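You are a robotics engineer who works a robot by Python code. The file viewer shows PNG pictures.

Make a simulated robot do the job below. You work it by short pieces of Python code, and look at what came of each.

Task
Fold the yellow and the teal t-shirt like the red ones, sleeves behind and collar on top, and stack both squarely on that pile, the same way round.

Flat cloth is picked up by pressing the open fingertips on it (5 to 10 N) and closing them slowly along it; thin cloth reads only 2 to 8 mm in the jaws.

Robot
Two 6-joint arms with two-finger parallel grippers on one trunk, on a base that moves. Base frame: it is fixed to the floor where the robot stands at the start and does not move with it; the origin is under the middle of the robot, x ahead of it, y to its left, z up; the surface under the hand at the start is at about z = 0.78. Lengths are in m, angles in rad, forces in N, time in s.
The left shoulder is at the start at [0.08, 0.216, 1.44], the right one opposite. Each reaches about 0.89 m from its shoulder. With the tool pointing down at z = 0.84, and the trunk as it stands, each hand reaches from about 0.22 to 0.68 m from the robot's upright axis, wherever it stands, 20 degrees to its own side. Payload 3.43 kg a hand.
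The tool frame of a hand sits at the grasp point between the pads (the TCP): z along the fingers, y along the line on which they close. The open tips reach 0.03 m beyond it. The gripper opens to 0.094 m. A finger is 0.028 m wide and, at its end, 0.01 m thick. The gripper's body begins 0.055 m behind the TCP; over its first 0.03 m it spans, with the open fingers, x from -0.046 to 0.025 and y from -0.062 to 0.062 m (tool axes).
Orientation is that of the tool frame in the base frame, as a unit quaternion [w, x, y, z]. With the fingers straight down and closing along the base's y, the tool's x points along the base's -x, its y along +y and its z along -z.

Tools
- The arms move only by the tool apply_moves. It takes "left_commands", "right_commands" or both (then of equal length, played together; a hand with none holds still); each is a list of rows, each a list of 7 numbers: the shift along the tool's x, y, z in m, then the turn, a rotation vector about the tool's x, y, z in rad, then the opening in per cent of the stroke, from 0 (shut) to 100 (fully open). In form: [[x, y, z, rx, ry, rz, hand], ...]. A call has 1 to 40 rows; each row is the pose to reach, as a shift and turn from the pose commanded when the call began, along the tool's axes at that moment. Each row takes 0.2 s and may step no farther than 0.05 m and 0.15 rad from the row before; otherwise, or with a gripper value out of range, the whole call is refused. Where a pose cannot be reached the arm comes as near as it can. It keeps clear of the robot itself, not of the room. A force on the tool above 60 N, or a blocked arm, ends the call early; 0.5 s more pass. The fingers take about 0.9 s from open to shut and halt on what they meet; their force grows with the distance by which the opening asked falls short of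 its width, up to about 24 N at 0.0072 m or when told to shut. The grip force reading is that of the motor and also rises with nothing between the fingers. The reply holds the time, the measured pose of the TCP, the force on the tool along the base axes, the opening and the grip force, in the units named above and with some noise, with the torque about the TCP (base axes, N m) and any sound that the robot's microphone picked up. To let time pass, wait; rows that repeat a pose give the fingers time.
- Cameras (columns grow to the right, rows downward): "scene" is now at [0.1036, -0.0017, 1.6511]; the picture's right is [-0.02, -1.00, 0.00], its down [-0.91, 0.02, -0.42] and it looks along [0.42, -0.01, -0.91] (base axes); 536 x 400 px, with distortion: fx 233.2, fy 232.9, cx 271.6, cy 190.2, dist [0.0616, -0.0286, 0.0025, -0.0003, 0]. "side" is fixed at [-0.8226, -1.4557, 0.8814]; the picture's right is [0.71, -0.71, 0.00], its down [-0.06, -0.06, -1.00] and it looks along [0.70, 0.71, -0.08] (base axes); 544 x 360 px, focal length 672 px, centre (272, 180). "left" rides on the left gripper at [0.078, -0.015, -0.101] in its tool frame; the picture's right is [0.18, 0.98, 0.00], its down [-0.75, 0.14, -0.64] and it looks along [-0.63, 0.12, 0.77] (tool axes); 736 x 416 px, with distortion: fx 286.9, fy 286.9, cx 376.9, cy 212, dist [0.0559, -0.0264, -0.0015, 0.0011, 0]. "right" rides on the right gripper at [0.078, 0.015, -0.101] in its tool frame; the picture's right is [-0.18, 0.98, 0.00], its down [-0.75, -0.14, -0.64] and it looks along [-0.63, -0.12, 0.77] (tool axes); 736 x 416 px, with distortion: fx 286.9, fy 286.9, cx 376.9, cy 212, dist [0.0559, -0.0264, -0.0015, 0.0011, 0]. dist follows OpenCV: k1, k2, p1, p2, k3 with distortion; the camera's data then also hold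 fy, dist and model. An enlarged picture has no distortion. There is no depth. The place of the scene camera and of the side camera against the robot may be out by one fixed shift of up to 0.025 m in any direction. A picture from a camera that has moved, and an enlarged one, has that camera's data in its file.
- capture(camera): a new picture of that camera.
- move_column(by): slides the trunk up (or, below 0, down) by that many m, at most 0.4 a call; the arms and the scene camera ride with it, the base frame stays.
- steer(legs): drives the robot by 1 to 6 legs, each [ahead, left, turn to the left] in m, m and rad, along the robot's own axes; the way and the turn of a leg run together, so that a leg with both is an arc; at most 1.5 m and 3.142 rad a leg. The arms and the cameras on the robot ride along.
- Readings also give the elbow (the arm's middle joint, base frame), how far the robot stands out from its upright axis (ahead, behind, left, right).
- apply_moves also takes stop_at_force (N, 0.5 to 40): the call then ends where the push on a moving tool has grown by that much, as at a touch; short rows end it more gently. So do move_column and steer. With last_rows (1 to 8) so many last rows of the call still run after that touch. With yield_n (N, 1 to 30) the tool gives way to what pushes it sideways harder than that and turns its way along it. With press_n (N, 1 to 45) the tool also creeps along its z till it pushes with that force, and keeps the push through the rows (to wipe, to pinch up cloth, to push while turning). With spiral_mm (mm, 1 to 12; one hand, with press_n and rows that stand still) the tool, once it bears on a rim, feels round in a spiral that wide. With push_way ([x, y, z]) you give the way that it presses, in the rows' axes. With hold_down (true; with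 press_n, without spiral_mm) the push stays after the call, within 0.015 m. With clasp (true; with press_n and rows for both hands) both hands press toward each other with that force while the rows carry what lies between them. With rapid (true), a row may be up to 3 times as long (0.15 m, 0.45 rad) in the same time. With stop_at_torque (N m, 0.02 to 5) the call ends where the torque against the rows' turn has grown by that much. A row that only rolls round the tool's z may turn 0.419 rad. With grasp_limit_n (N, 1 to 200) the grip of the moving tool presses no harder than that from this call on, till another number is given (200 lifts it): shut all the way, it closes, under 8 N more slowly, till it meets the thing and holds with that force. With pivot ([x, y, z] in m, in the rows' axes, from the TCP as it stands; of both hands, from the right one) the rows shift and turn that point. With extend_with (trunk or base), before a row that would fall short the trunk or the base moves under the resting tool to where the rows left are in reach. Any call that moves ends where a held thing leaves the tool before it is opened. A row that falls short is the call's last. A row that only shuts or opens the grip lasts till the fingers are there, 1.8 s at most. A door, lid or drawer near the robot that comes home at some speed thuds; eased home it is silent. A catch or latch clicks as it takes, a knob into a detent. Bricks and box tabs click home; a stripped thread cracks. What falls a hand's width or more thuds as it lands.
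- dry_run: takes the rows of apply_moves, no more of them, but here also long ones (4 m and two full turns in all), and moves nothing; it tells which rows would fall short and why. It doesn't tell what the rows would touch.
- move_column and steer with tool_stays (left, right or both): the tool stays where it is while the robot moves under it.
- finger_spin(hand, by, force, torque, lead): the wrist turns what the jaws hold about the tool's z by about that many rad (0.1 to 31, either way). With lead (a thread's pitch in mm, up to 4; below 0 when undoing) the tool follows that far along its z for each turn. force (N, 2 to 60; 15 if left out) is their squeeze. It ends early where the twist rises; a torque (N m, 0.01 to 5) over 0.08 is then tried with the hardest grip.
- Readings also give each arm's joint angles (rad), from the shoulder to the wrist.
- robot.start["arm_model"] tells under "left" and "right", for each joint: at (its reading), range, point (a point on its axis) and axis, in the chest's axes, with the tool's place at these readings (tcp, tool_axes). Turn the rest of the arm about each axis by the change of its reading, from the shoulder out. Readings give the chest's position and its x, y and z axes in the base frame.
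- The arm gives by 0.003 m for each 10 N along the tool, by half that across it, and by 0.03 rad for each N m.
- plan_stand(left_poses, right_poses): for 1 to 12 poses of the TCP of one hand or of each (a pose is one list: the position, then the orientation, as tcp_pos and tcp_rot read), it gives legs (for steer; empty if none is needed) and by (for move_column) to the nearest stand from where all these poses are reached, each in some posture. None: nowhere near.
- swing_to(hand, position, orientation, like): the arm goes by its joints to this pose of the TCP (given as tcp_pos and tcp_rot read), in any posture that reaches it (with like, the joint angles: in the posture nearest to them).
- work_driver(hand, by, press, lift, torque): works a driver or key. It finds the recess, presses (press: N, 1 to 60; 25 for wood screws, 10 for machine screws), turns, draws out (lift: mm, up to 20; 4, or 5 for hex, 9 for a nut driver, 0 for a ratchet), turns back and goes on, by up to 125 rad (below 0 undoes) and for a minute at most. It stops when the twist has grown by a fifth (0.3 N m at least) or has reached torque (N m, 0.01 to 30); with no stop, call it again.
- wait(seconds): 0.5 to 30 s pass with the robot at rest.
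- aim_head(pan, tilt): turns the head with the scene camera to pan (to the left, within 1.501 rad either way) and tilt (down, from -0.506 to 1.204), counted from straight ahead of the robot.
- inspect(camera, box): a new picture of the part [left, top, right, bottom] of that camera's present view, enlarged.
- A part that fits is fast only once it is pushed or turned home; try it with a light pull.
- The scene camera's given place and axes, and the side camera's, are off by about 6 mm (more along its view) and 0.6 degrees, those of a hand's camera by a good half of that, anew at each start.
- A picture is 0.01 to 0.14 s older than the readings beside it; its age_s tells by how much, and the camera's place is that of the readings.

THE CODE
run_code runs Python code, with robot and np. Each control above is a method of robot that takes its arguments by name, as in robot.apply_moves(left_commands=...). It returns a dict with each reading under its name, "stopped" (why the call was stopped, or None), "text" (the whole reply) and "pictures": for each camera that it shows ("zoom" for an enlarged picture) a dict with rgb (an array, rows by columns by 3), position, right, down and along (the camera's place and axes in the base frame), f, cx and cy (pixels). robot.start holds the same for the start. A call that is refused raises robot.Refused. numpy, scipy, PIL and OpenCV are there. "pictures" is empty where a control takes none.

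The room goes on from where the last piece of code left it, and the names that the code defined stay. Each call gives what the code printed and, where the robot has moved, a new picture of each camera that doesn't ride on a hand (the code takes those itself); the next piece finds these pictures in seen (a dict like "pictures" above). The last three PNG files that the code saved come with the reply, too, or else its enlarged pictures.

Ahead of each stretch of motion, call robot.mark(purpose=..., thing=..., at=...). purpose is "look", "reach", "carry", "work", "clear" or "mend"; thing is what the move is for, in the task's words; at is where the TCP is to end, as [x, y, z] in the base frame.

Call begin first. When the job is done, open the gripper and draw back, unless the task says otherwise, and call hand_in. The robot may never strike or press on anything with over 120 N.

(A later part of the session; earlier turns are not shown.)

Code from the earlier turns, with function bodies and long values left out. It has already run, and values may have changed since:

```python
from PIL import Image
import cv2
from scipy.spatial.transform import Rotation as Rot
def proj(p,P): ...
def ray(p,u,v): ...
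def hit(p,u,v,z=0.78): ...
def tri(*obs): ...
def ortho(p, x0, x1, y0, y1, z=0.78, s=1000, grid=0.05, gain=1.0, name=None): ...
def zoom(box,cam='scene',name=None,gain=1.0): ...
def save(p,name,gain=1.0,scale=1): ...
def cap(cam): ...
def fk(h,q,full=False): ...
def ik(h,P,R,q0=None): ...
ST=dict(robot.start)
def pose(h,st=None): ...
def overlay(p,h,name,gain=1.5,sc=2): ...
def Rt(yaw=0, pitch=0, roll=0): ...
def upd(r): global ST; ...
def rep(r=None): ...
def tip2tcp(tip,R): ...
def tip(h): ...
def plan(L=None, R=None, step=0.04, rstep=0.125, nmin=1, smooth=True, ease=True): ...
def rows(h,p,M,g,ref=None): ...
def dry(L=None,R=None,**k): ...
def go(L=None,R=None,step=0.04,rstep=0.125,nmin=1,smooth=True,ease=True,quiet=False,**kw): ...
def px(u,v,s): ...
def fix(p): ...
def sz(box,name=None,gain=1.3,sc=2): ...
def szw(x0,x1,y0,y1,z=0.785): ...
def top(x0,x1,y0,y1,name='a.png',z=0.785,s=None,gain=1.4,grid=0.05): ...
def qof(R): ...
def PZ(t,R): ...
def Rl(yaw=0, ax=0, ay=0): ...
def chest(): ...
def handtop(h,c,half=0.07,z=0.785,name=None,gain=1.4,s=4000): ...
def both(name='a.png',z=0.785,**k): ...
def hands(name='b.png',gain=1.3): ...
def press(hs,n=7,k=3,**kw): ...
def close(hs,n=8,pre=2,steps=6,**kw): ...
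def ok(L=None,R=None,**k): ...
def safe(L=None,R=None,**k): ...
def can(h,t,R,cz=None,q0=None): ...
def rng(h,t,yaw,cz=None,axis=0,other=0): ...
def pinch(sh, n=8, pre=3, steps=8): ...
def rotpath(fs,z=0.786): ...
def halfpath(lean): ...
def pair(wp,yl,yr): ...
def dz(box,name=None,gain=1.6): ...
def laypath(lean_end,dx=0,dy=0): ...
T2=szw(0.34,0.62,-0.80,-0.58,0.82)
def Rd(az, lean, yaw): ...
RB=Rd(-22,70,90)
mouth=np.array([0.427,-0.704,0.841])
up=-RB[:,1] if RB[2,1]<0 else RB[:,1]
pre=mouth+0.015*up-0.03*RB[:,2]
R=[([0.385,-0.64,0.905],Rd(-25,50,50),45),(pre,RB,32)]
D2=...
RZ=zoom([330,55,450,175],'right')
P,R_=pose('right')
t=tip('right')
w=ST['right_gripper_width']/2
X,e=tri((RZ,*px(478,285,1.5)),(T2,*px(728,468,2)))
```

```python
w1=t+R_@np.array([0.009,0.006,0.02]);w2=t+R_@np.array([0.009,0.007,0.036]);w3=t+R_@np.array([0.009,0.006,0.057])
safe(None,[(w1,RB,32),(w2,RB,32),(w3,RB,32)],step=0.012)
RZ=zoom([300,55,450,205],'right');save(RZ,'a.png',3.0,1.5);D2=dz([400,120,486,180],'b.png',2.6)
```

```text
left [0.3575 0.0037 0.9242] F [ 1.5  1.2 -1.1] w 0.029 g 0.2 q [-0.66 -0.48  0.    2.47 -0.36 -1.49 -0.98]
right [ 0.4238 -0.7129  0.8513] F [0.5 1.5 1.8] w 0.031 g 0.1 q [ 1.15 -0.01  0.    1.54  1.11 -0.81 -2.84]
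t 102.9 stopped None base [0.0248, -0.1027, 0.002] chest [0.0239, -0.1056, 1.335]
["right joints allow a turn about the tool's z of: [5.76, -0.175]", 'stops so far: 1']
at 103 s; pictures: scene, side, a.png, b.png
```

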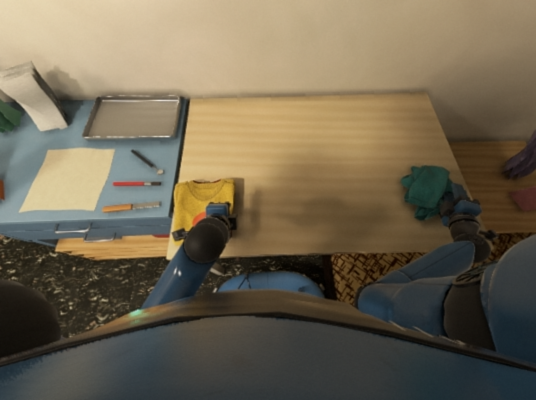

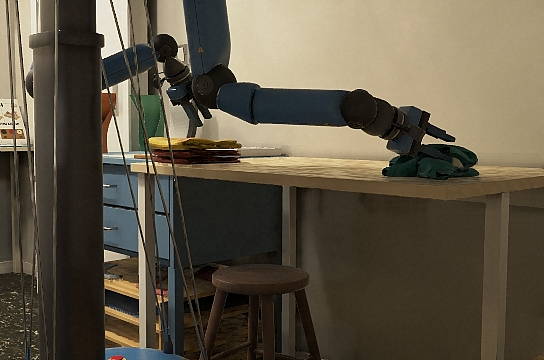

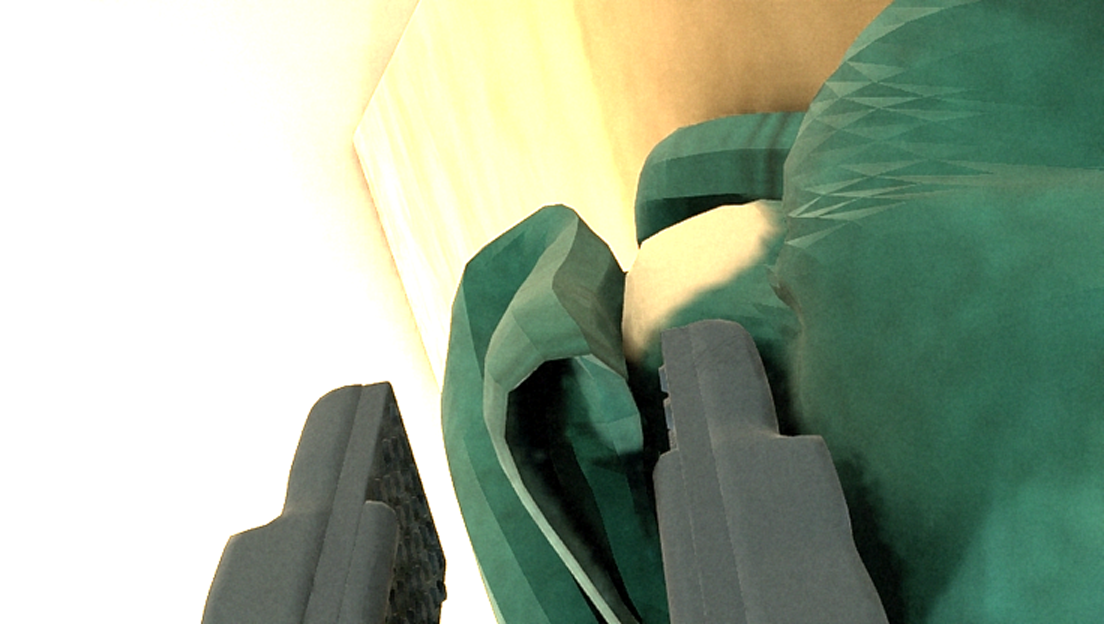

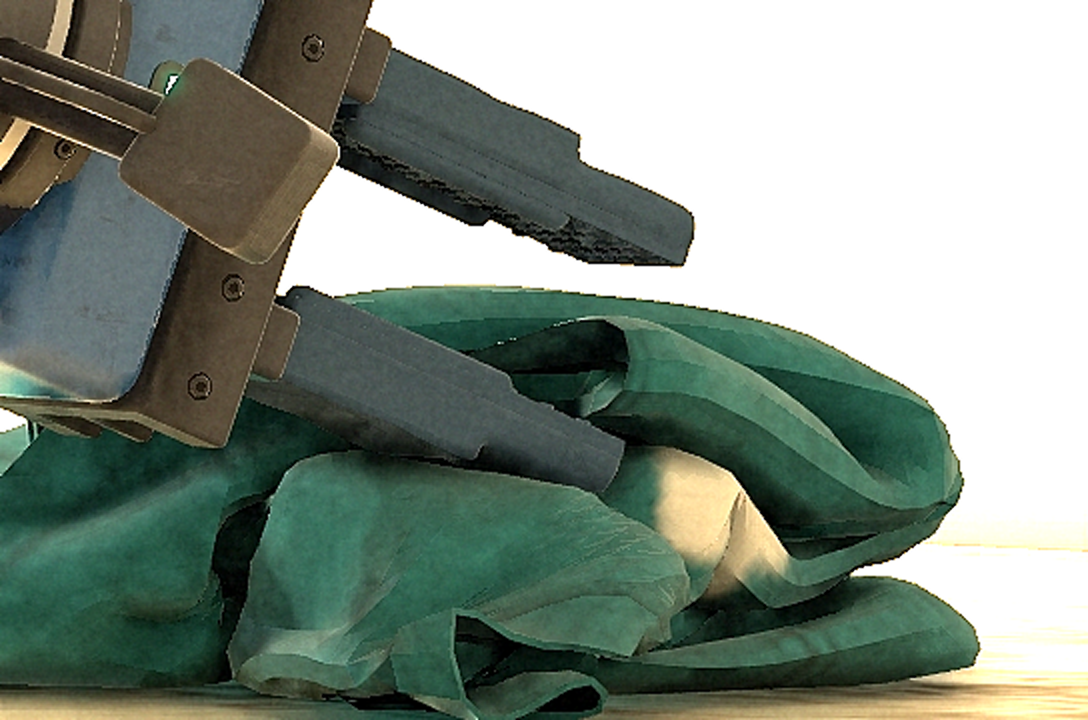

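```python
w4=t+R_@np.array([0.009,0.004,0.069]);w5=t+R_@np.array([0.009,0.002,0.071])
go(None,[(w4,RB,30)],nmin=2,quiet=True)
go(None,[(w5,RB,0)],nmin=5)
RZ=zoom([300,55,450,205],'right');save(RZ,'a.png',3.0,1.5);D2=dz([400,120,486,180],'b.png',2.6)
```

```text
left [0.3575 0.0038 0.9242] F [ 1.4  1.2 -1. ] w 0.029 g 0.0 q [-0.66 -0.48  0.    2.47 -0.36 -1.49 -0.98]
right [ 0.4371 -0.7192  0.8501] F [1.1 1.2 1.6] w 0.0048 g 6.1 q [ 1.13  0.02  0.    1.5   1.12 -0.78 -2.85]
t 105.3 stopped None base [0.0248, -0.1027, 0.002] chest [0.0239, -0.1055, 1.335]
["right joints allow a turn about the tool's z of: [5.76, -0.175]", 'stops so far: 1']
at 106 s; pictures: scene, side, a.png, b.png
```

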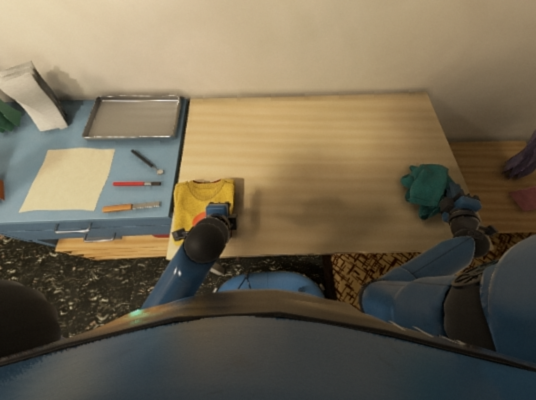

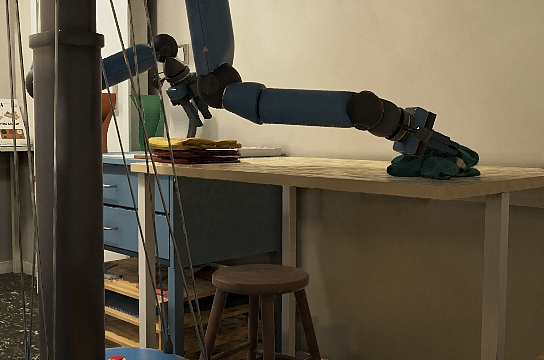

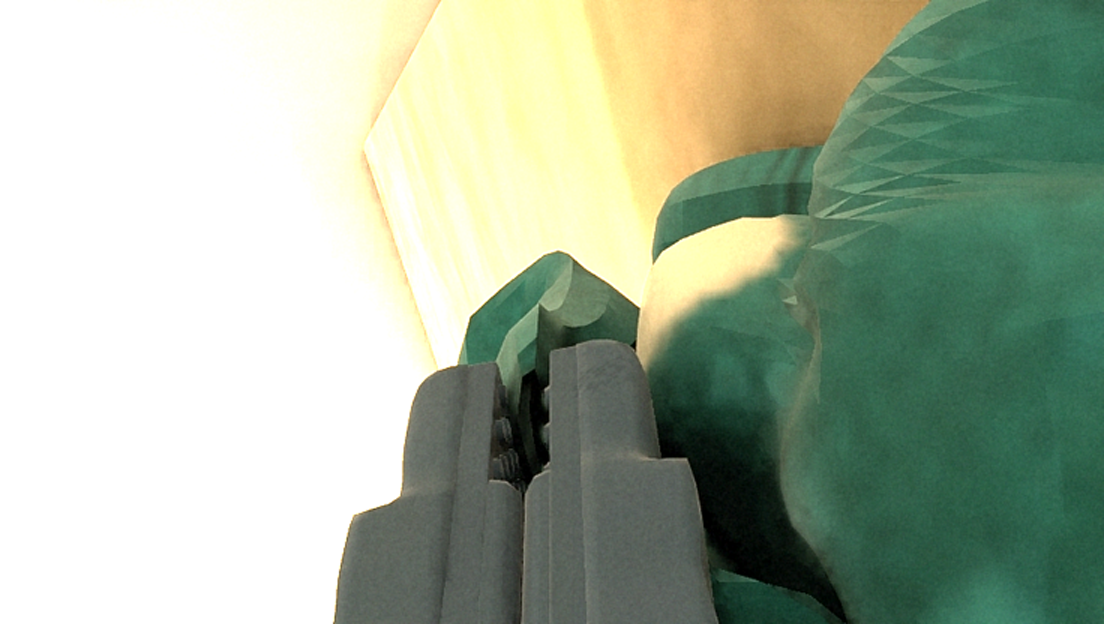

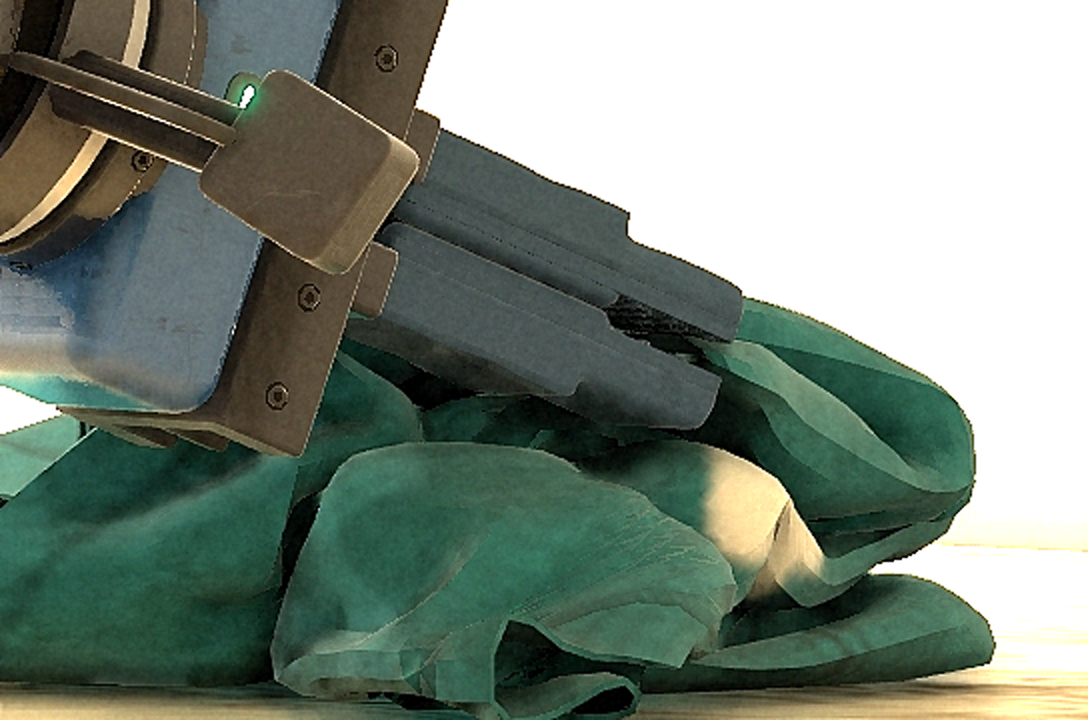

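```python
robot.mark(purpose='work',thing='teal t-shirt',at=[0.575,-0.28,1.36])
r=upd(robot.move_column(by=0.17));rep()
if not r['stopped'] and ST['right_gripper_width']>0.001:
    R=[([0.50,-0.66,1.14],Rd(-22,70,90),0),([0.56,-0.50,1.29],Rd(-15,70,90),0),([0.60,-0.28,1.35],Rd(0,70,90),0)]
    safe(None,R,step=0.035)
D2=dz([230,0,480,190],'b.png',2.4)
T3=sz([270,40,450,220],'a.png',1.8)
```

```text
left [0.3581 0.0032 1.0935] F [ 0.6  0.5 -2. ] w 0.029 g 0.1 q [-0.66 -0.47  0.    2.46 -0.36 -1.49 -0.98]
right [ 0.4375 -0.7199  1.0196] F [ 0.5  1.1 -0.5] w 0.0048 g 6.9 q [ 1.13  0.02  0.    1.49  1.12 -0.78 -2.85]
t 108.3 stopped None base [0.0248, -0.1027, 0.002] chest [0.0241, -0.1058, 1.505]
left [0.3581 0.0032 1.094 ] F [ 0.8  0.6 -1.8] w 0.029 g 0.1 q [-0.66 -0.47  0.    2.47 -0.36 -1.49 -0.98]
right [ 0.5713 -0.2801  1.3619] F [2.5 1.2 0.3] w 0.0048 g 5.7 q [-0.15  0.22  0.    2.5  -0.14 -1.5  -1.5 ]
t 113.2 stopped None base [0.0248, -0.1026, 0.002] chest [0.024, -0.1057, 1.505]
["right joints allow a turn about the tool's z of: [4.363, -1.396]", 'stops so far: 1']
at 115 s; pictures: scene, side, b.png, a.png
```

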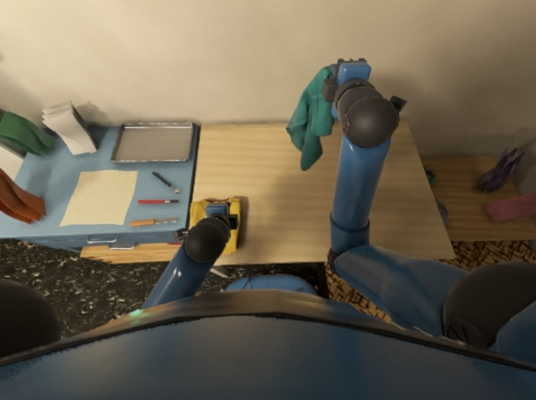

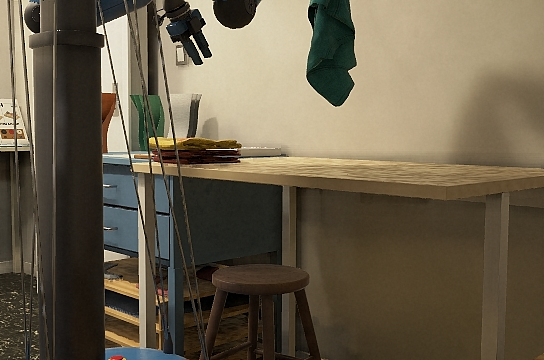

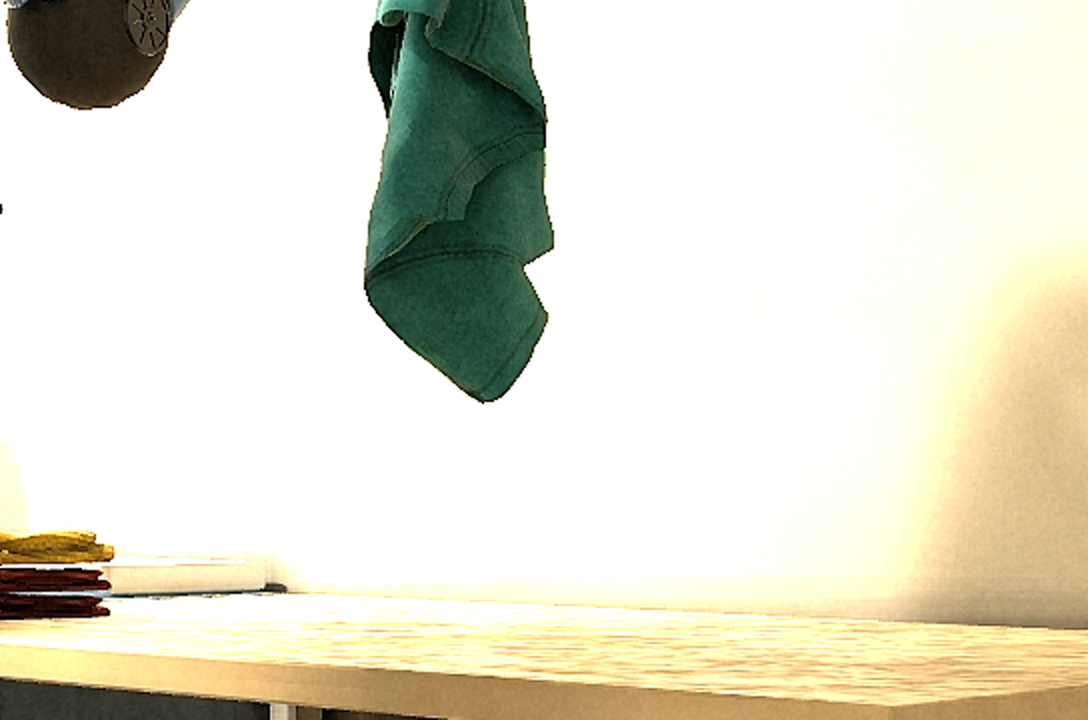

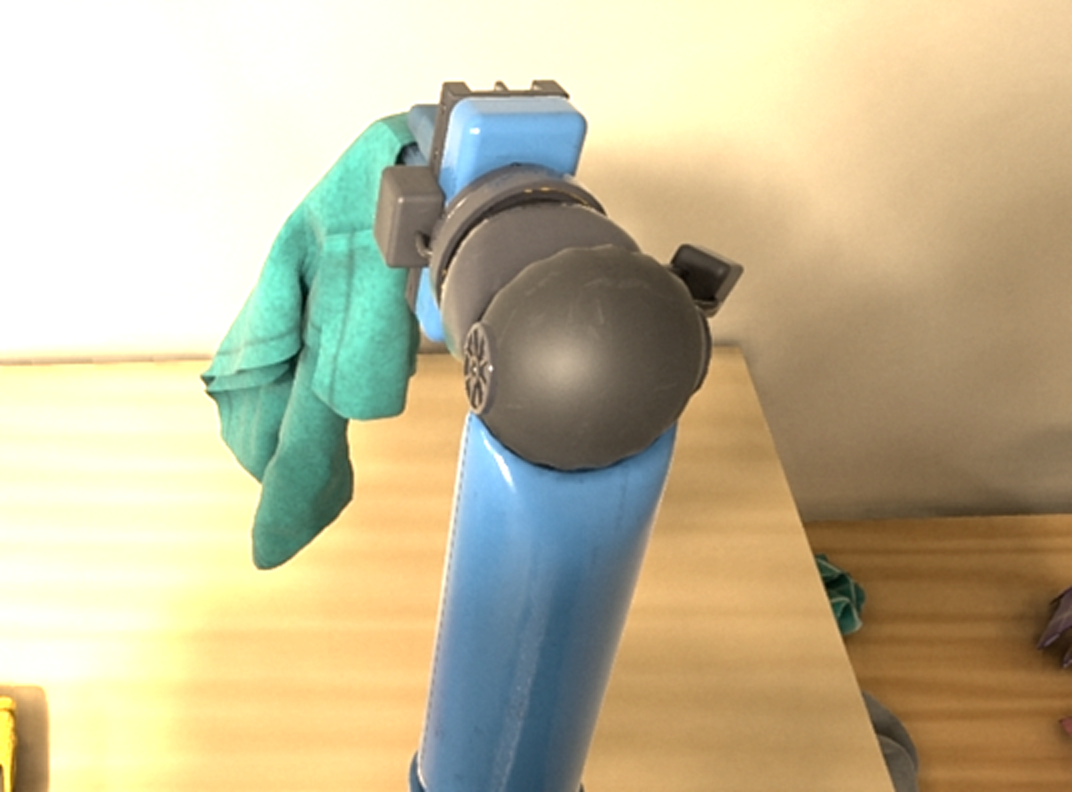

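```python
T3=sz([280,55,360,175],'a.png',1.6,2)
RH=cap('right');save(RH,'b.png',2.0,1.5)
D2=dz([275,0,385,110],'c.png',2.8)
```

```text
at 118 s; pictures: a.png, b.png, c.png
```

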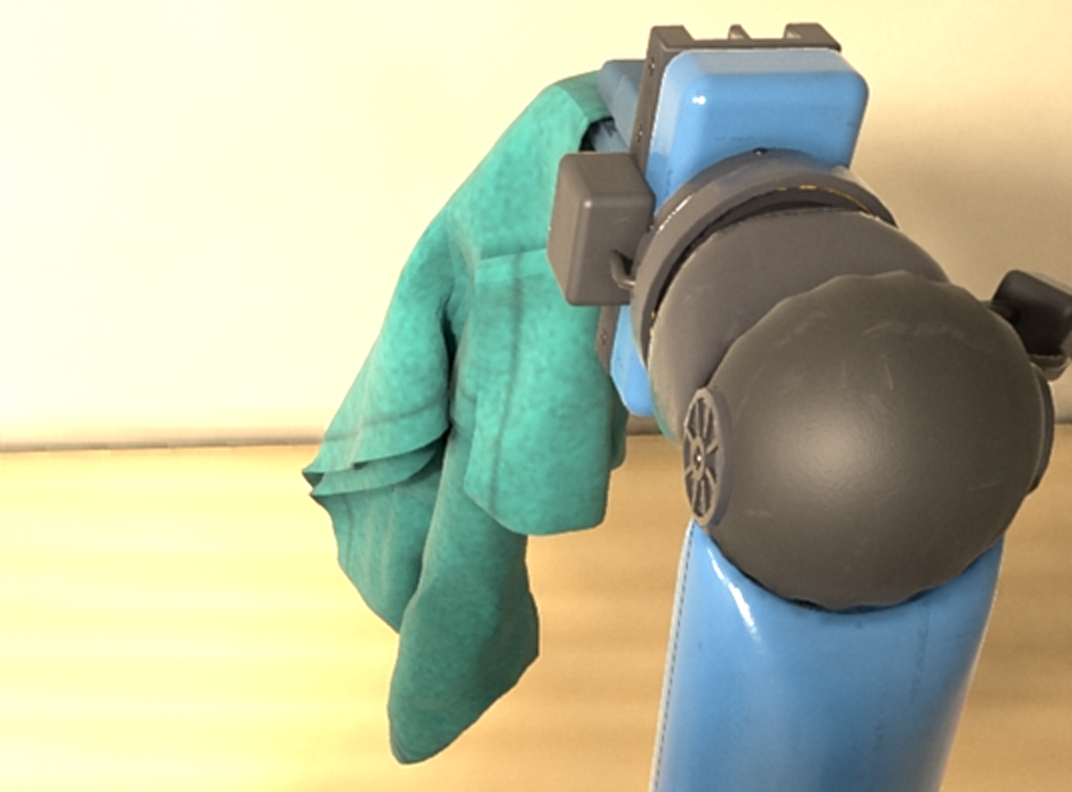

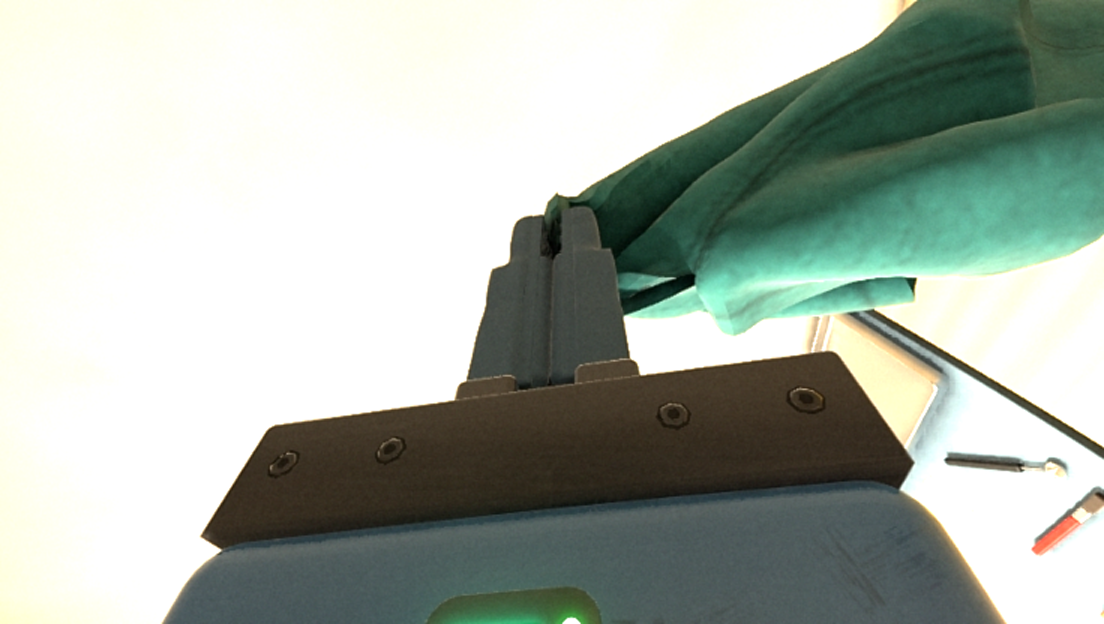

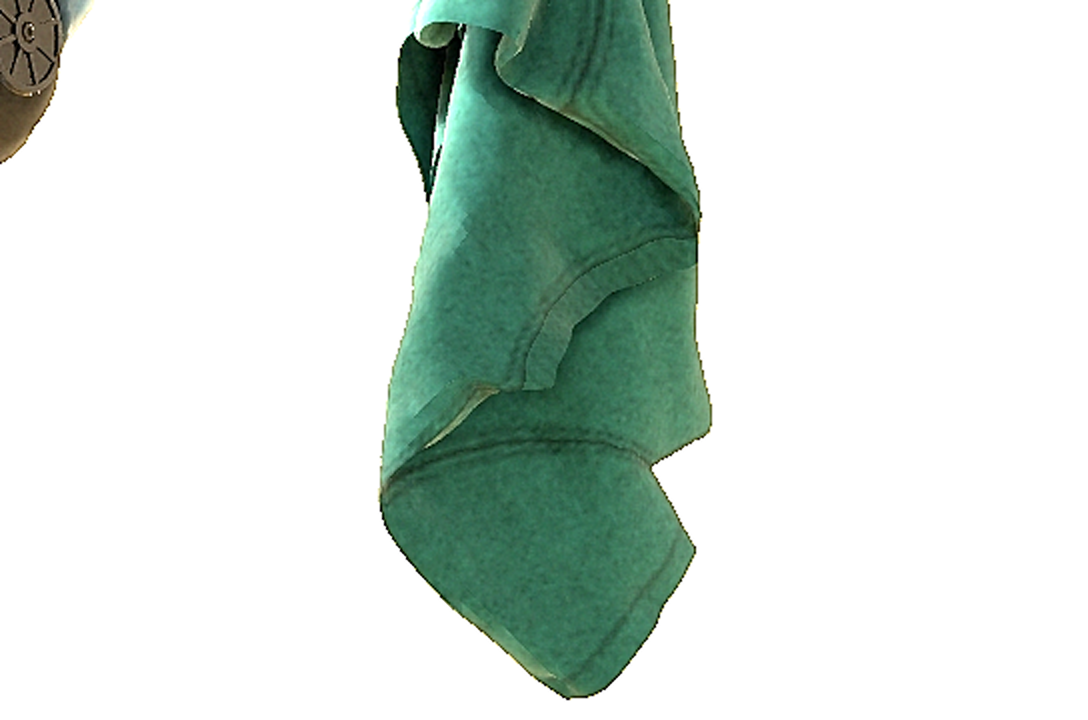

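```python
robot.mark(purpose='reach',thing='teal t-shirt',at=[0.46,-0.10,1.16])
L=[([0.47,-0.11,1.15],Rd(-35,80,-90),50)]
safe(L,None)
def saver(p,name,gain=1.6,sc=1.5,k=-1):
    im=np.clip(p['rgb']*gain,0,255).astype(np.uint8);im=cv2.resize(im,None,fx=sc,fy=sc,interpolation=cv2.INTER_CUBIC);Image.fromarray(np.rot90(im,k)).save(name)
LH=cap('left');saver(LH,'a.png',1.8,1.5,1)
```

```text
left [ 0.4452 -0.0926  1.1554] F [ 0.   2.  -3.4] w 0.047 g 0.1 q [-0.46 -0.44  0.    2.22  0.38 -0.41 -1.95]
right [ 0.5711 -0.28    1.362 ] F [ 2.2  1.4 -0.1] w 0.0048 g 6.1 q [-0.15  0.22  0.    2.5  -0.14 -1.5  -1.5 ]
t 120.2 stopped None base [0.0248, -0.1027, 0.002] chest [0.0238, -0.1055, 1.505]
["left joints allow a turn about the tool's z of: [1.047, -4.887]", 'stops so far: 1']
at 120 s; pictures: scene, side, a.png
```

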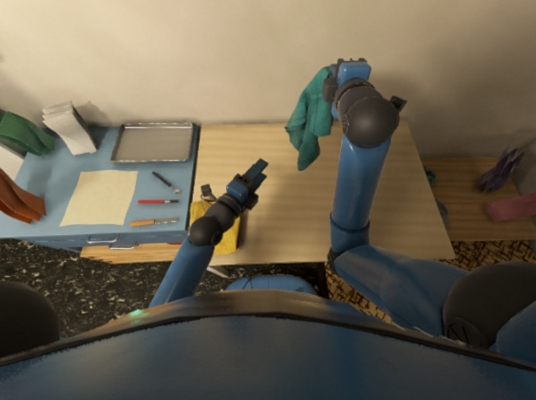

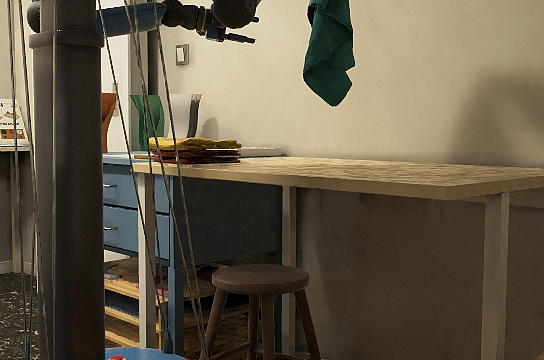

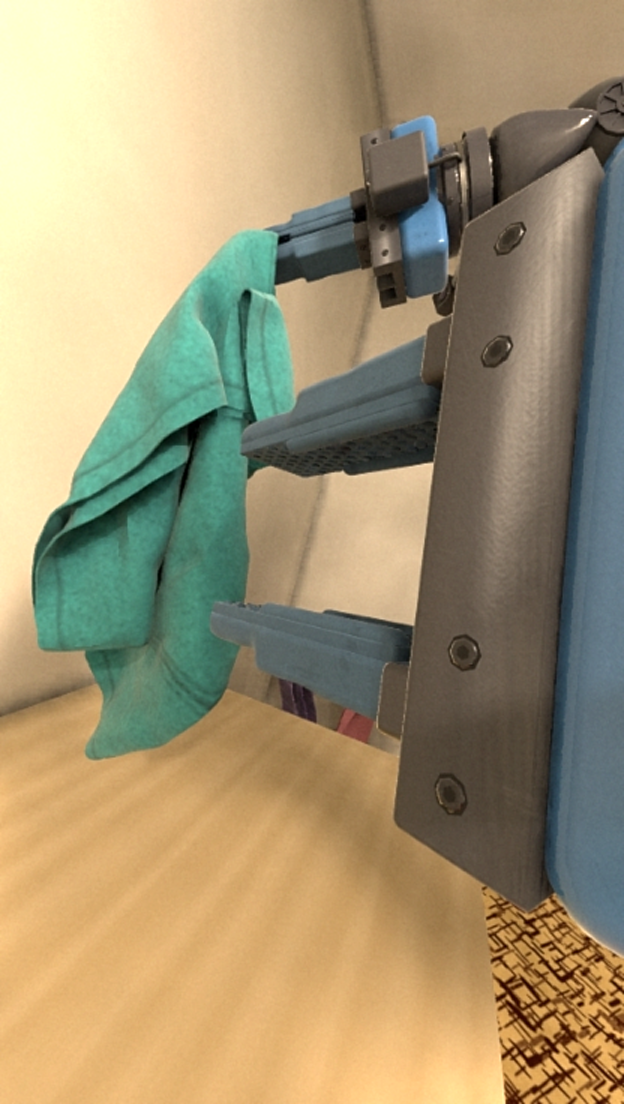

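```python
LZ1=zoom([430,90,610,230],'left');saver(LZ1,'a.png',1.7,1.5,1)
LZ2=zoom([280,5,470,150],'left');saver(LZ2,'b.png',1.7,1.5,1)
RZ=zoom([340,60,620,240],'right');save(RZ,'c.png',1.8,1.5)
```

```text
at 120 s; pictures: a.png, b.png, c.png
```

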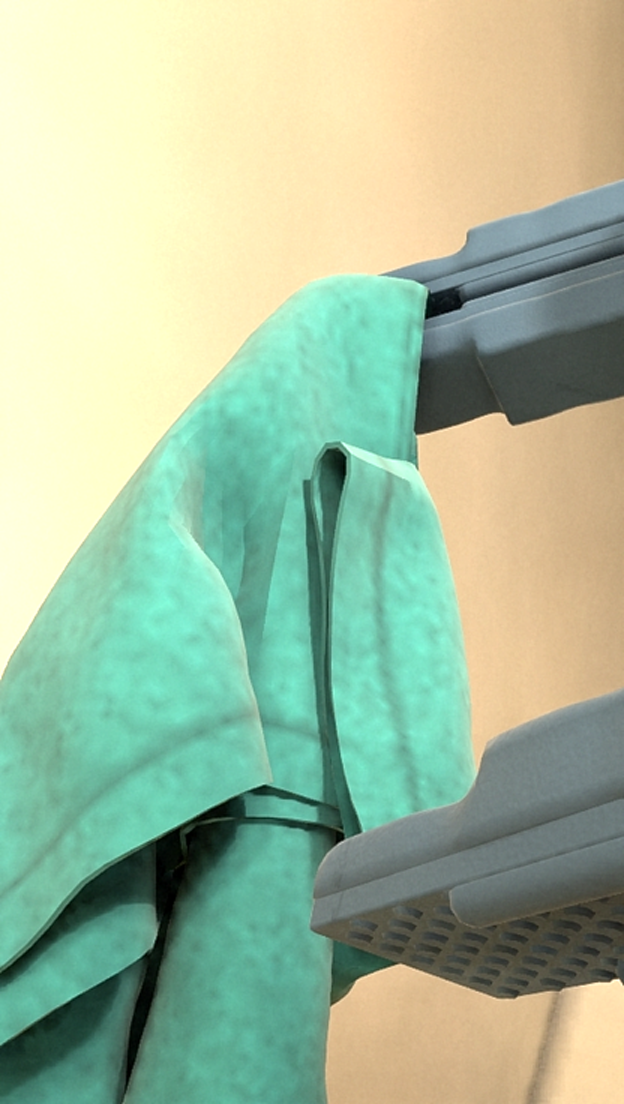

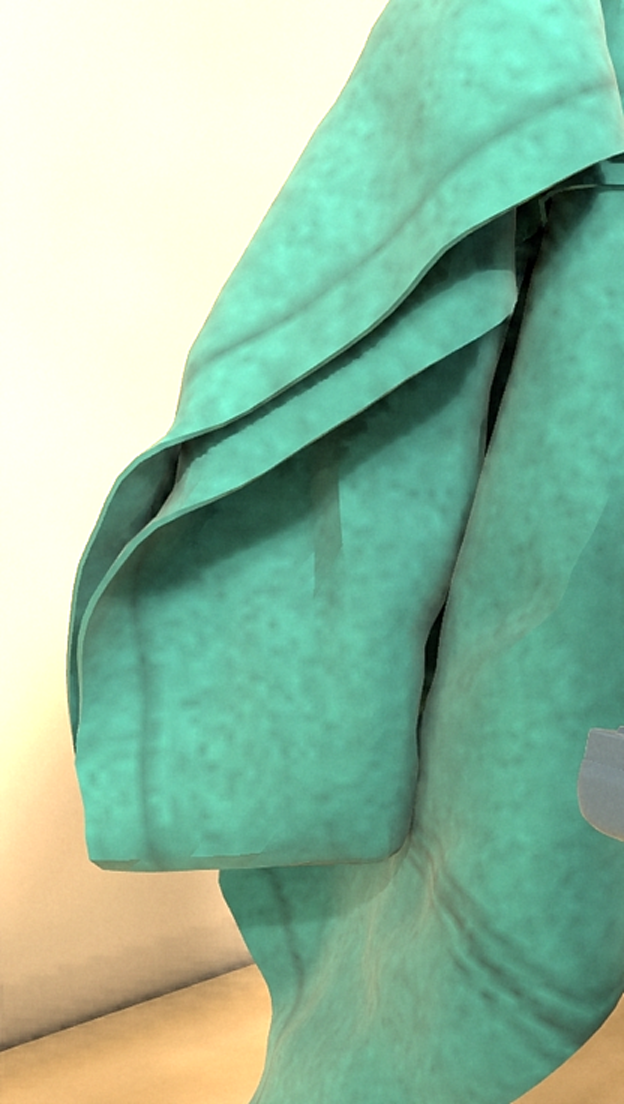

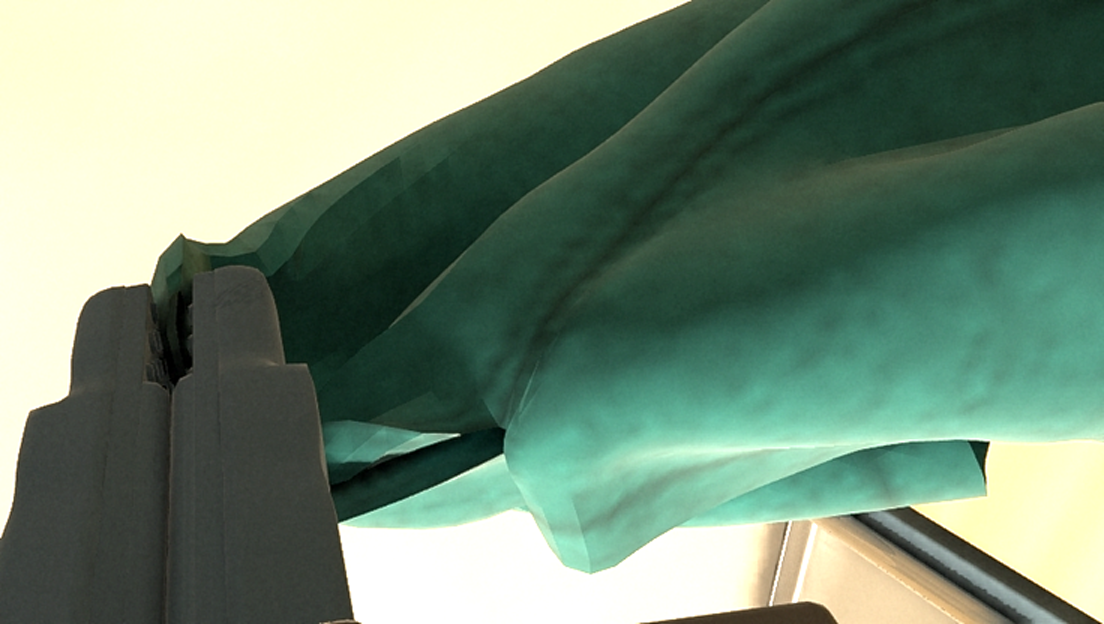

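```python
def unrot(u,v,sc=1.5,W=736): return px(W*sc-1-v,u,sc)
def epi(p,uv,q,name,d0=0.1,d1=0.6,gain=1.7,sc=2):
    im=cv2.resize(np.clip(q['rgb']*gain,0,255).astype(np.uint8),None,fx=sc,fy=sc,interpolation=cv2.INTER_CUBIC)
    for (u,v),col in zip(uv,[(255,0,0),(0,0,255),(255,0,255),(0,0,0)]):
        d=ray(p,u,v)
        for s in np.arange(d0,d1,0.01):
            a=(proj(q,p['position']+d*s)+.5)*sc-.5
            cv2.circle(im,(int(a[0]),int(a[1])),2,col,-1)
            if round(s*100)%5==0: cv2.putText(im,'%.2f'%s,(int(a[0])+3,int(a[1])),0,0.4,col,1)
    Image.fromarray(im).save(name)
T3=sz([275,95,335,175]);D2=dz([275,0,385,110])
pts=[unrot(92,865),unrot(175,440),unrot(400,858)]
epi(LZ2,pts,T3,'a.png',0.2,0.5);epi(LZ2,pts,D2,'b.png',0.2,0.5,gain=2.8)
```

```text
at 120 s; pictures: a.png, b.png
```

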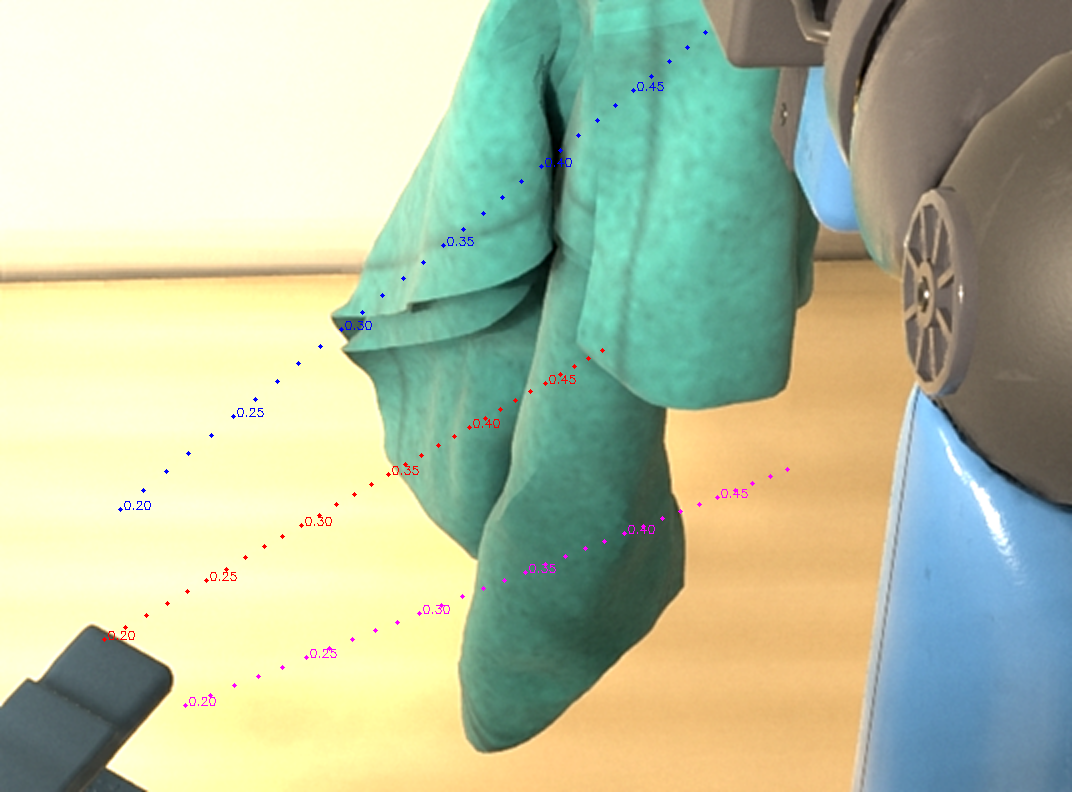

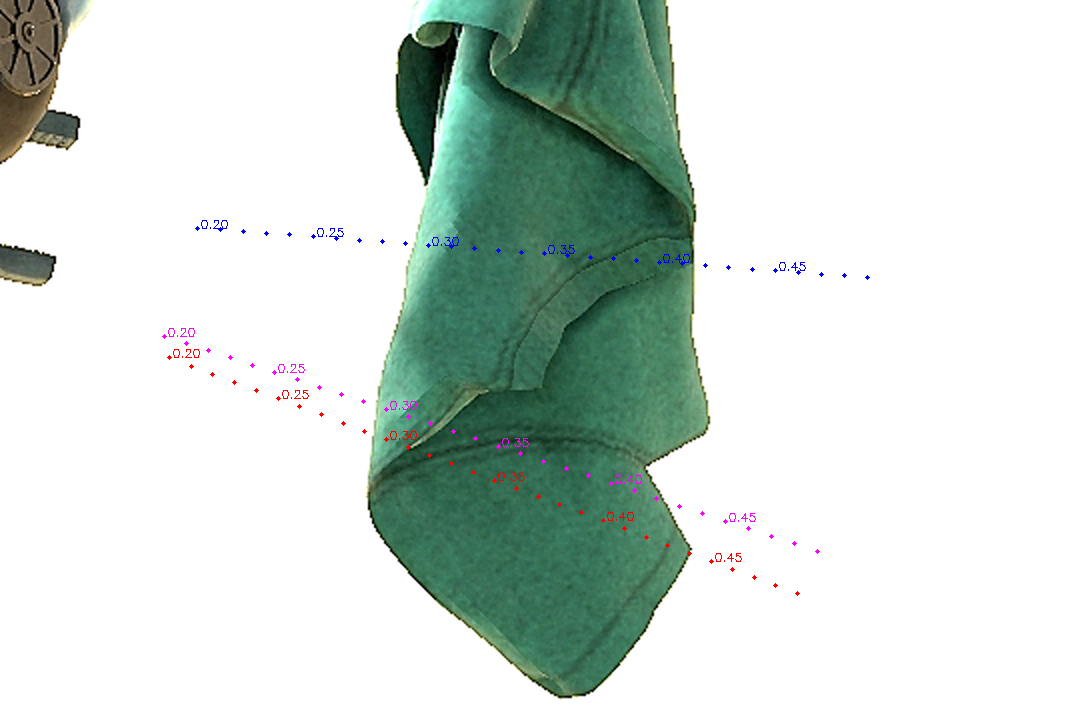

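```python
def along(p,uv,s): return p['position']+ray(p,*uv)*s
A=along(LZ2,pts[0],0.352);F=along(LZ2,pts[1],0.303)
print('cam',LZ2['position'],'A',A,'fold',F,[np.round(along(LZ2,pts[2],s),3) for s in(0.34,0.36,0.38,0.40)])
print(tri((LZ2,*unrot(85,640)),(T3,*px(372,378,2))))
print(tri((LZ2,*unrot(150,865)),(T3,*px(420,505,2))))
print(tri((LZ2,*unrot(300,865)),(T3,*px(470,552,2))))
print('sleeve tip',tri((T3,*px(490,750,2)),(D2,*px(575,697,2))))
```

```text
cam [0.4051 0.0287 1.1588] A [ 0.63810305 -0.20488007  1.03610556] fold [ 0.62122826 -0.18256412  1.13723509] [array([ 0.583, -0.239,  1.049]), array([ 0.594, -0.255,  1.042]), array([ 0.604, -0.271,  1.036]), array([ 0.615, -0.287,  1.03 ])]
(array([ 0.64108317, -0.19356199,  1.08764394]), [array([-3.3,  4.7]), array([-1.5, -2.1])])
(array([ 0.62659104, -0.21283547,  1.03655456]), [array([-4.8,  6.6]), array([-1.8, -3.4])])
(array([ 0.6008138 , -0.22879392,  1.04258174]), [array([-2.5,  3. ]), array([-0.8, -1.8])])
sleeve tip (array([ 0.59679784, -0.26116151,  0.93345994]), [array([ 16.7, -17. ]), array([-19.9,   9.7])])
at 120 s; pictures: none, as the robot has not moved
```

```python
t0=tip('right');rot=65;t1=np.array([0.55,-0.30,1.35])
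Ap=t1+Rot.from_euler('z',rot,degrees=True).apply(A-t0);print(Ap)
az=-142+rot;RA=Rd(az,85,0);pre=Ap-0.07*RA[:,2]+[0,0,0.012];print(az,pre)
robot.mark(purpose='reach',thing='teal t-shirt',at=list(map(float,Ap)))
L=[([0.465,-0.10,1.10],Rd(-55,82,-45),55),(pre,RA,55)]
R=[((t0+t1)/2,Rd(rot/2,70,90),0),(t1,Rd(rot,70,90),0)]
if safe(L,R,rstep=0.09):
    upd(robot.wait(seconds=0.5))
    LH=cap('left');saver(LH,'a.png',1.6,1.5,2);T3=sz([250,95,350,215],'b.png',1.7);D2=dz([230,0,370,110],'c.png',2.6)
```

```text
[ 0.49834399 -0.23304509  1.0344719 ]
-77 [ 0.48265734 -0.16509873  1.0525728 ]
left [ 0.4765 -0.1369  1.0557] F [-1.1  2.4 -2.7] w 0.0499 g 0.1 q [-0.14 -0.06  0.    1.53  1.52 -1.19 -1.64]
right [ 0.5394 -0.3268  1.3603] F [ 1.4  3.9 -1.2] w 0.0046 g 5.4 q [ 0.47  0.43  0.    2.1   1.4  -1.88 -2.22]
t 124.4 stopped None base [0.0248, -0.1027, 0.002] chest [0.0247, -0.106, 1.505]
["left joints allow a turn about the tool's z of: [1.222, -4.538]", "right joints allow a turn about the tool's z of: [5.236, -0.698]", 'stops so far: 1']
at 125 s; pictures: scene, side, a.png, b.png, c.png
```

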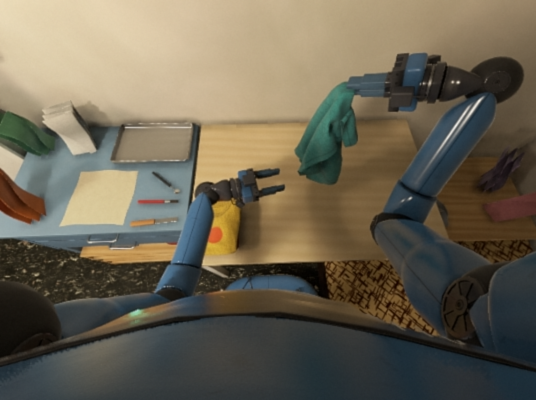

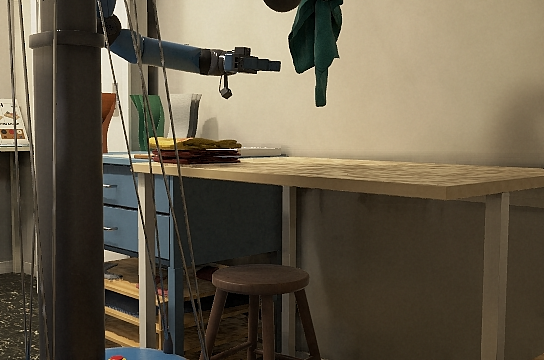

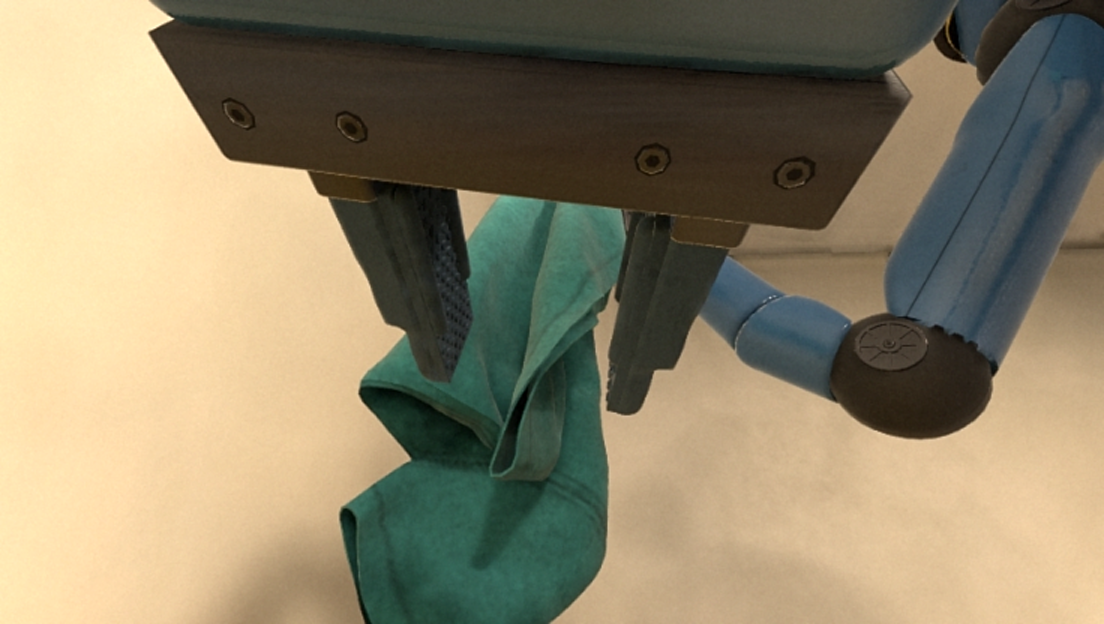

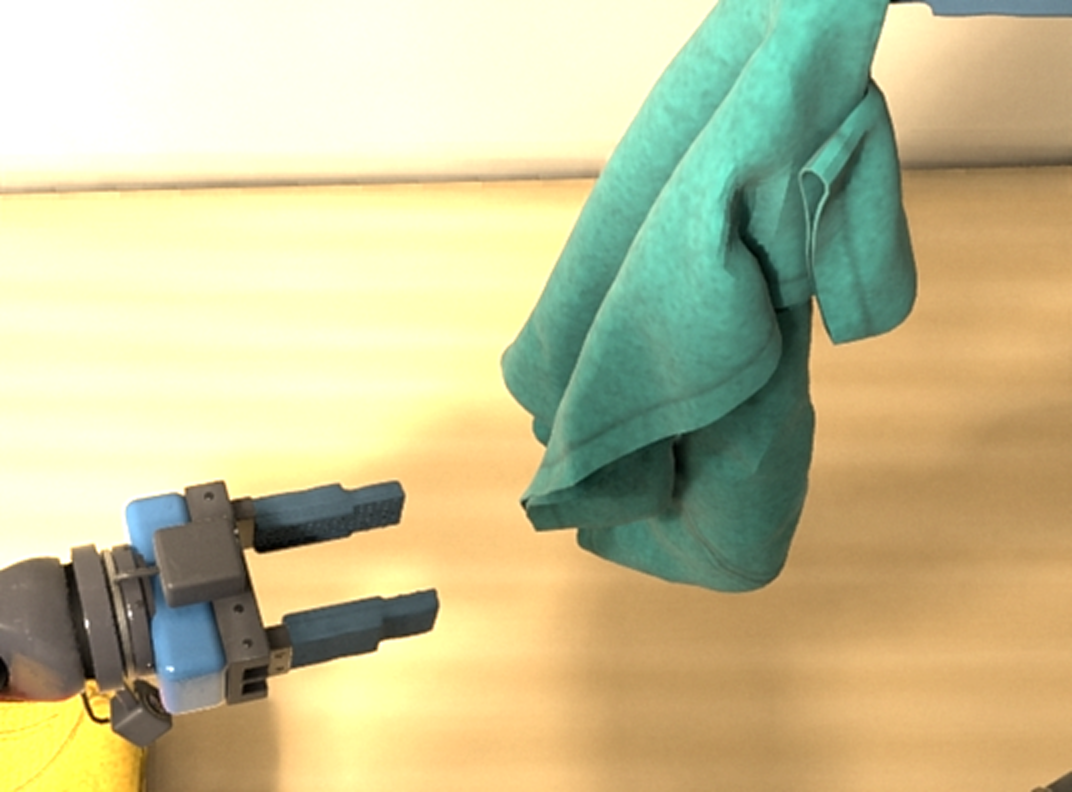

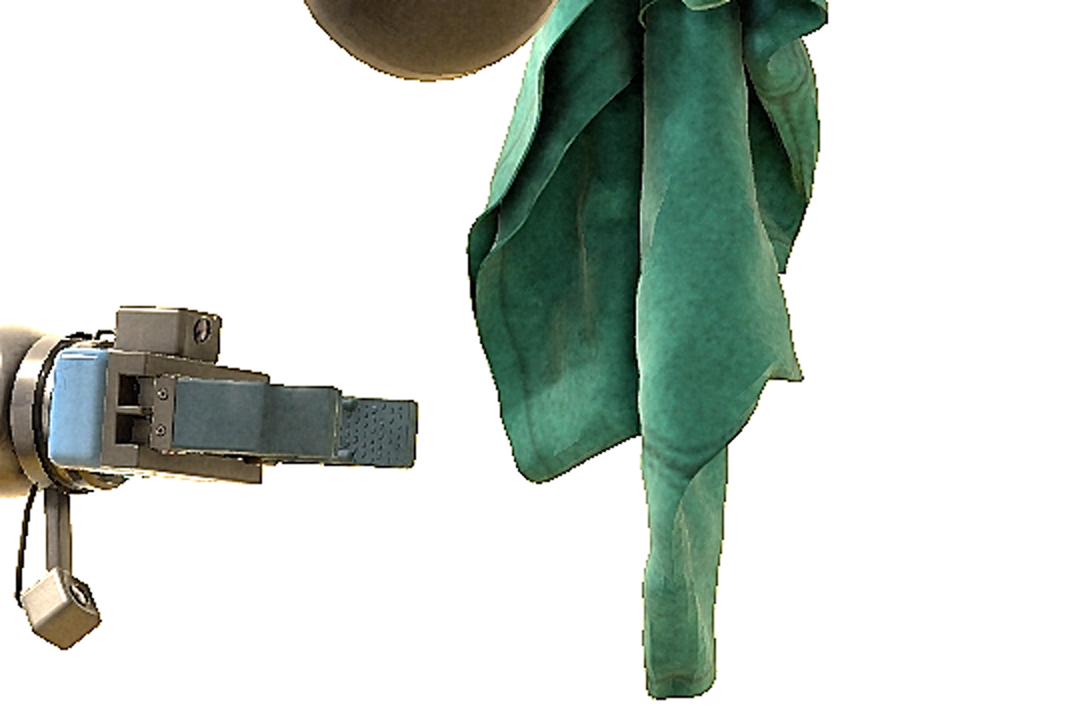

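```python
A,e=tri((LH,*px(606,147,1.5)),(T3,*px(535,530,2)),(D2,*px(530,482,2)));print(A,e)
P,R_=pose('left');t=tip('left');print(R_.T@(A-t))
A2,e=tri((LH,*px(606,147,1.5)),(T3,*px(535,530,2)));print(A2,e,R_.T@(A2-t))
A3,e=tri((LH,*px(606,147,1.5)),(D2,*px(530,482,2)));print(A3,e,R_.T@(A3-t))
w=ST['left_gripper_width']/2
print(proj(D2,t+R_@[0.014,-w,0])*2,proj(D2,t+R_@[0.014,w,0])*2,proj(T3,t+R_@[-0.014,w+.01,0])*2,proj(T3,t+R_@[-0.014,-w-.01,0])*2)
```

```text
[ 0.51053673 -0.22722914  1.02953707] [array([-0.6, -3.5]), array([-1.5, -0.2]), array([ 1.2, -2.4])]
[0.01810102 0.01356212 0.06790603]
[ 0.51063758 -0.22799155  1.03124522] [array([-1.4, -1.1]), array([-0.5, -1.1])] [0.01633435 0.01348488 0.06852416]
[ 0.51099705 -0.2250655   1.02937817] [array([ 1.1, -2.8]), array([-0.4, -2. ])] [0.01842694 0.01449738 0.06592171]
[341.99775949 452.87935527] [405.88850803 461.91373133] [398.38076317 483.6171781 ] [437.75135568 609.89837145]
at 125 s; pictures: none, as the robot has not moved
```

```python
L=[(t+R_@[-0.002,0.011,0.045],RA,50),(t+R_@[-0.002,0.012,0.091],RA,42)]
safe(L,None,step=0.025,quiet=True)
go([(t+R_@[-0.002,0.012,0.091],RA,0)],None,nmin=1)
LH=cap('left');saver(LH,'a.png',1.6,1.5,2);D2=dz([250,20,360,110],'c.png',2.6)
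```

```text
left [ 0.5083 -0.2225  1.0504] F [-0.1  2.4 -4.5] w 0.0067 g 24.1 q [-0.36  0.1   0.    1.34  1.55 -0.98 -1.68]
right [ 0.539  -0.3263  1.3604] F [ 0.7  3.3 -0.1] w 0.0046 g 5.2 q [ 0.47  0.43  0.    2.1   1.39 -1.88 -2.22]
t 127.6 stopped None base [0.0248, -0.1027, 0.002] chest [0.0241, -0.1056, 1.505]
["left joints allow a turn about the tool's z of: [1.222, -4.538]", 'stops so far: 1']
at 129 s; pictures: scene, side, a.png, c.png
```

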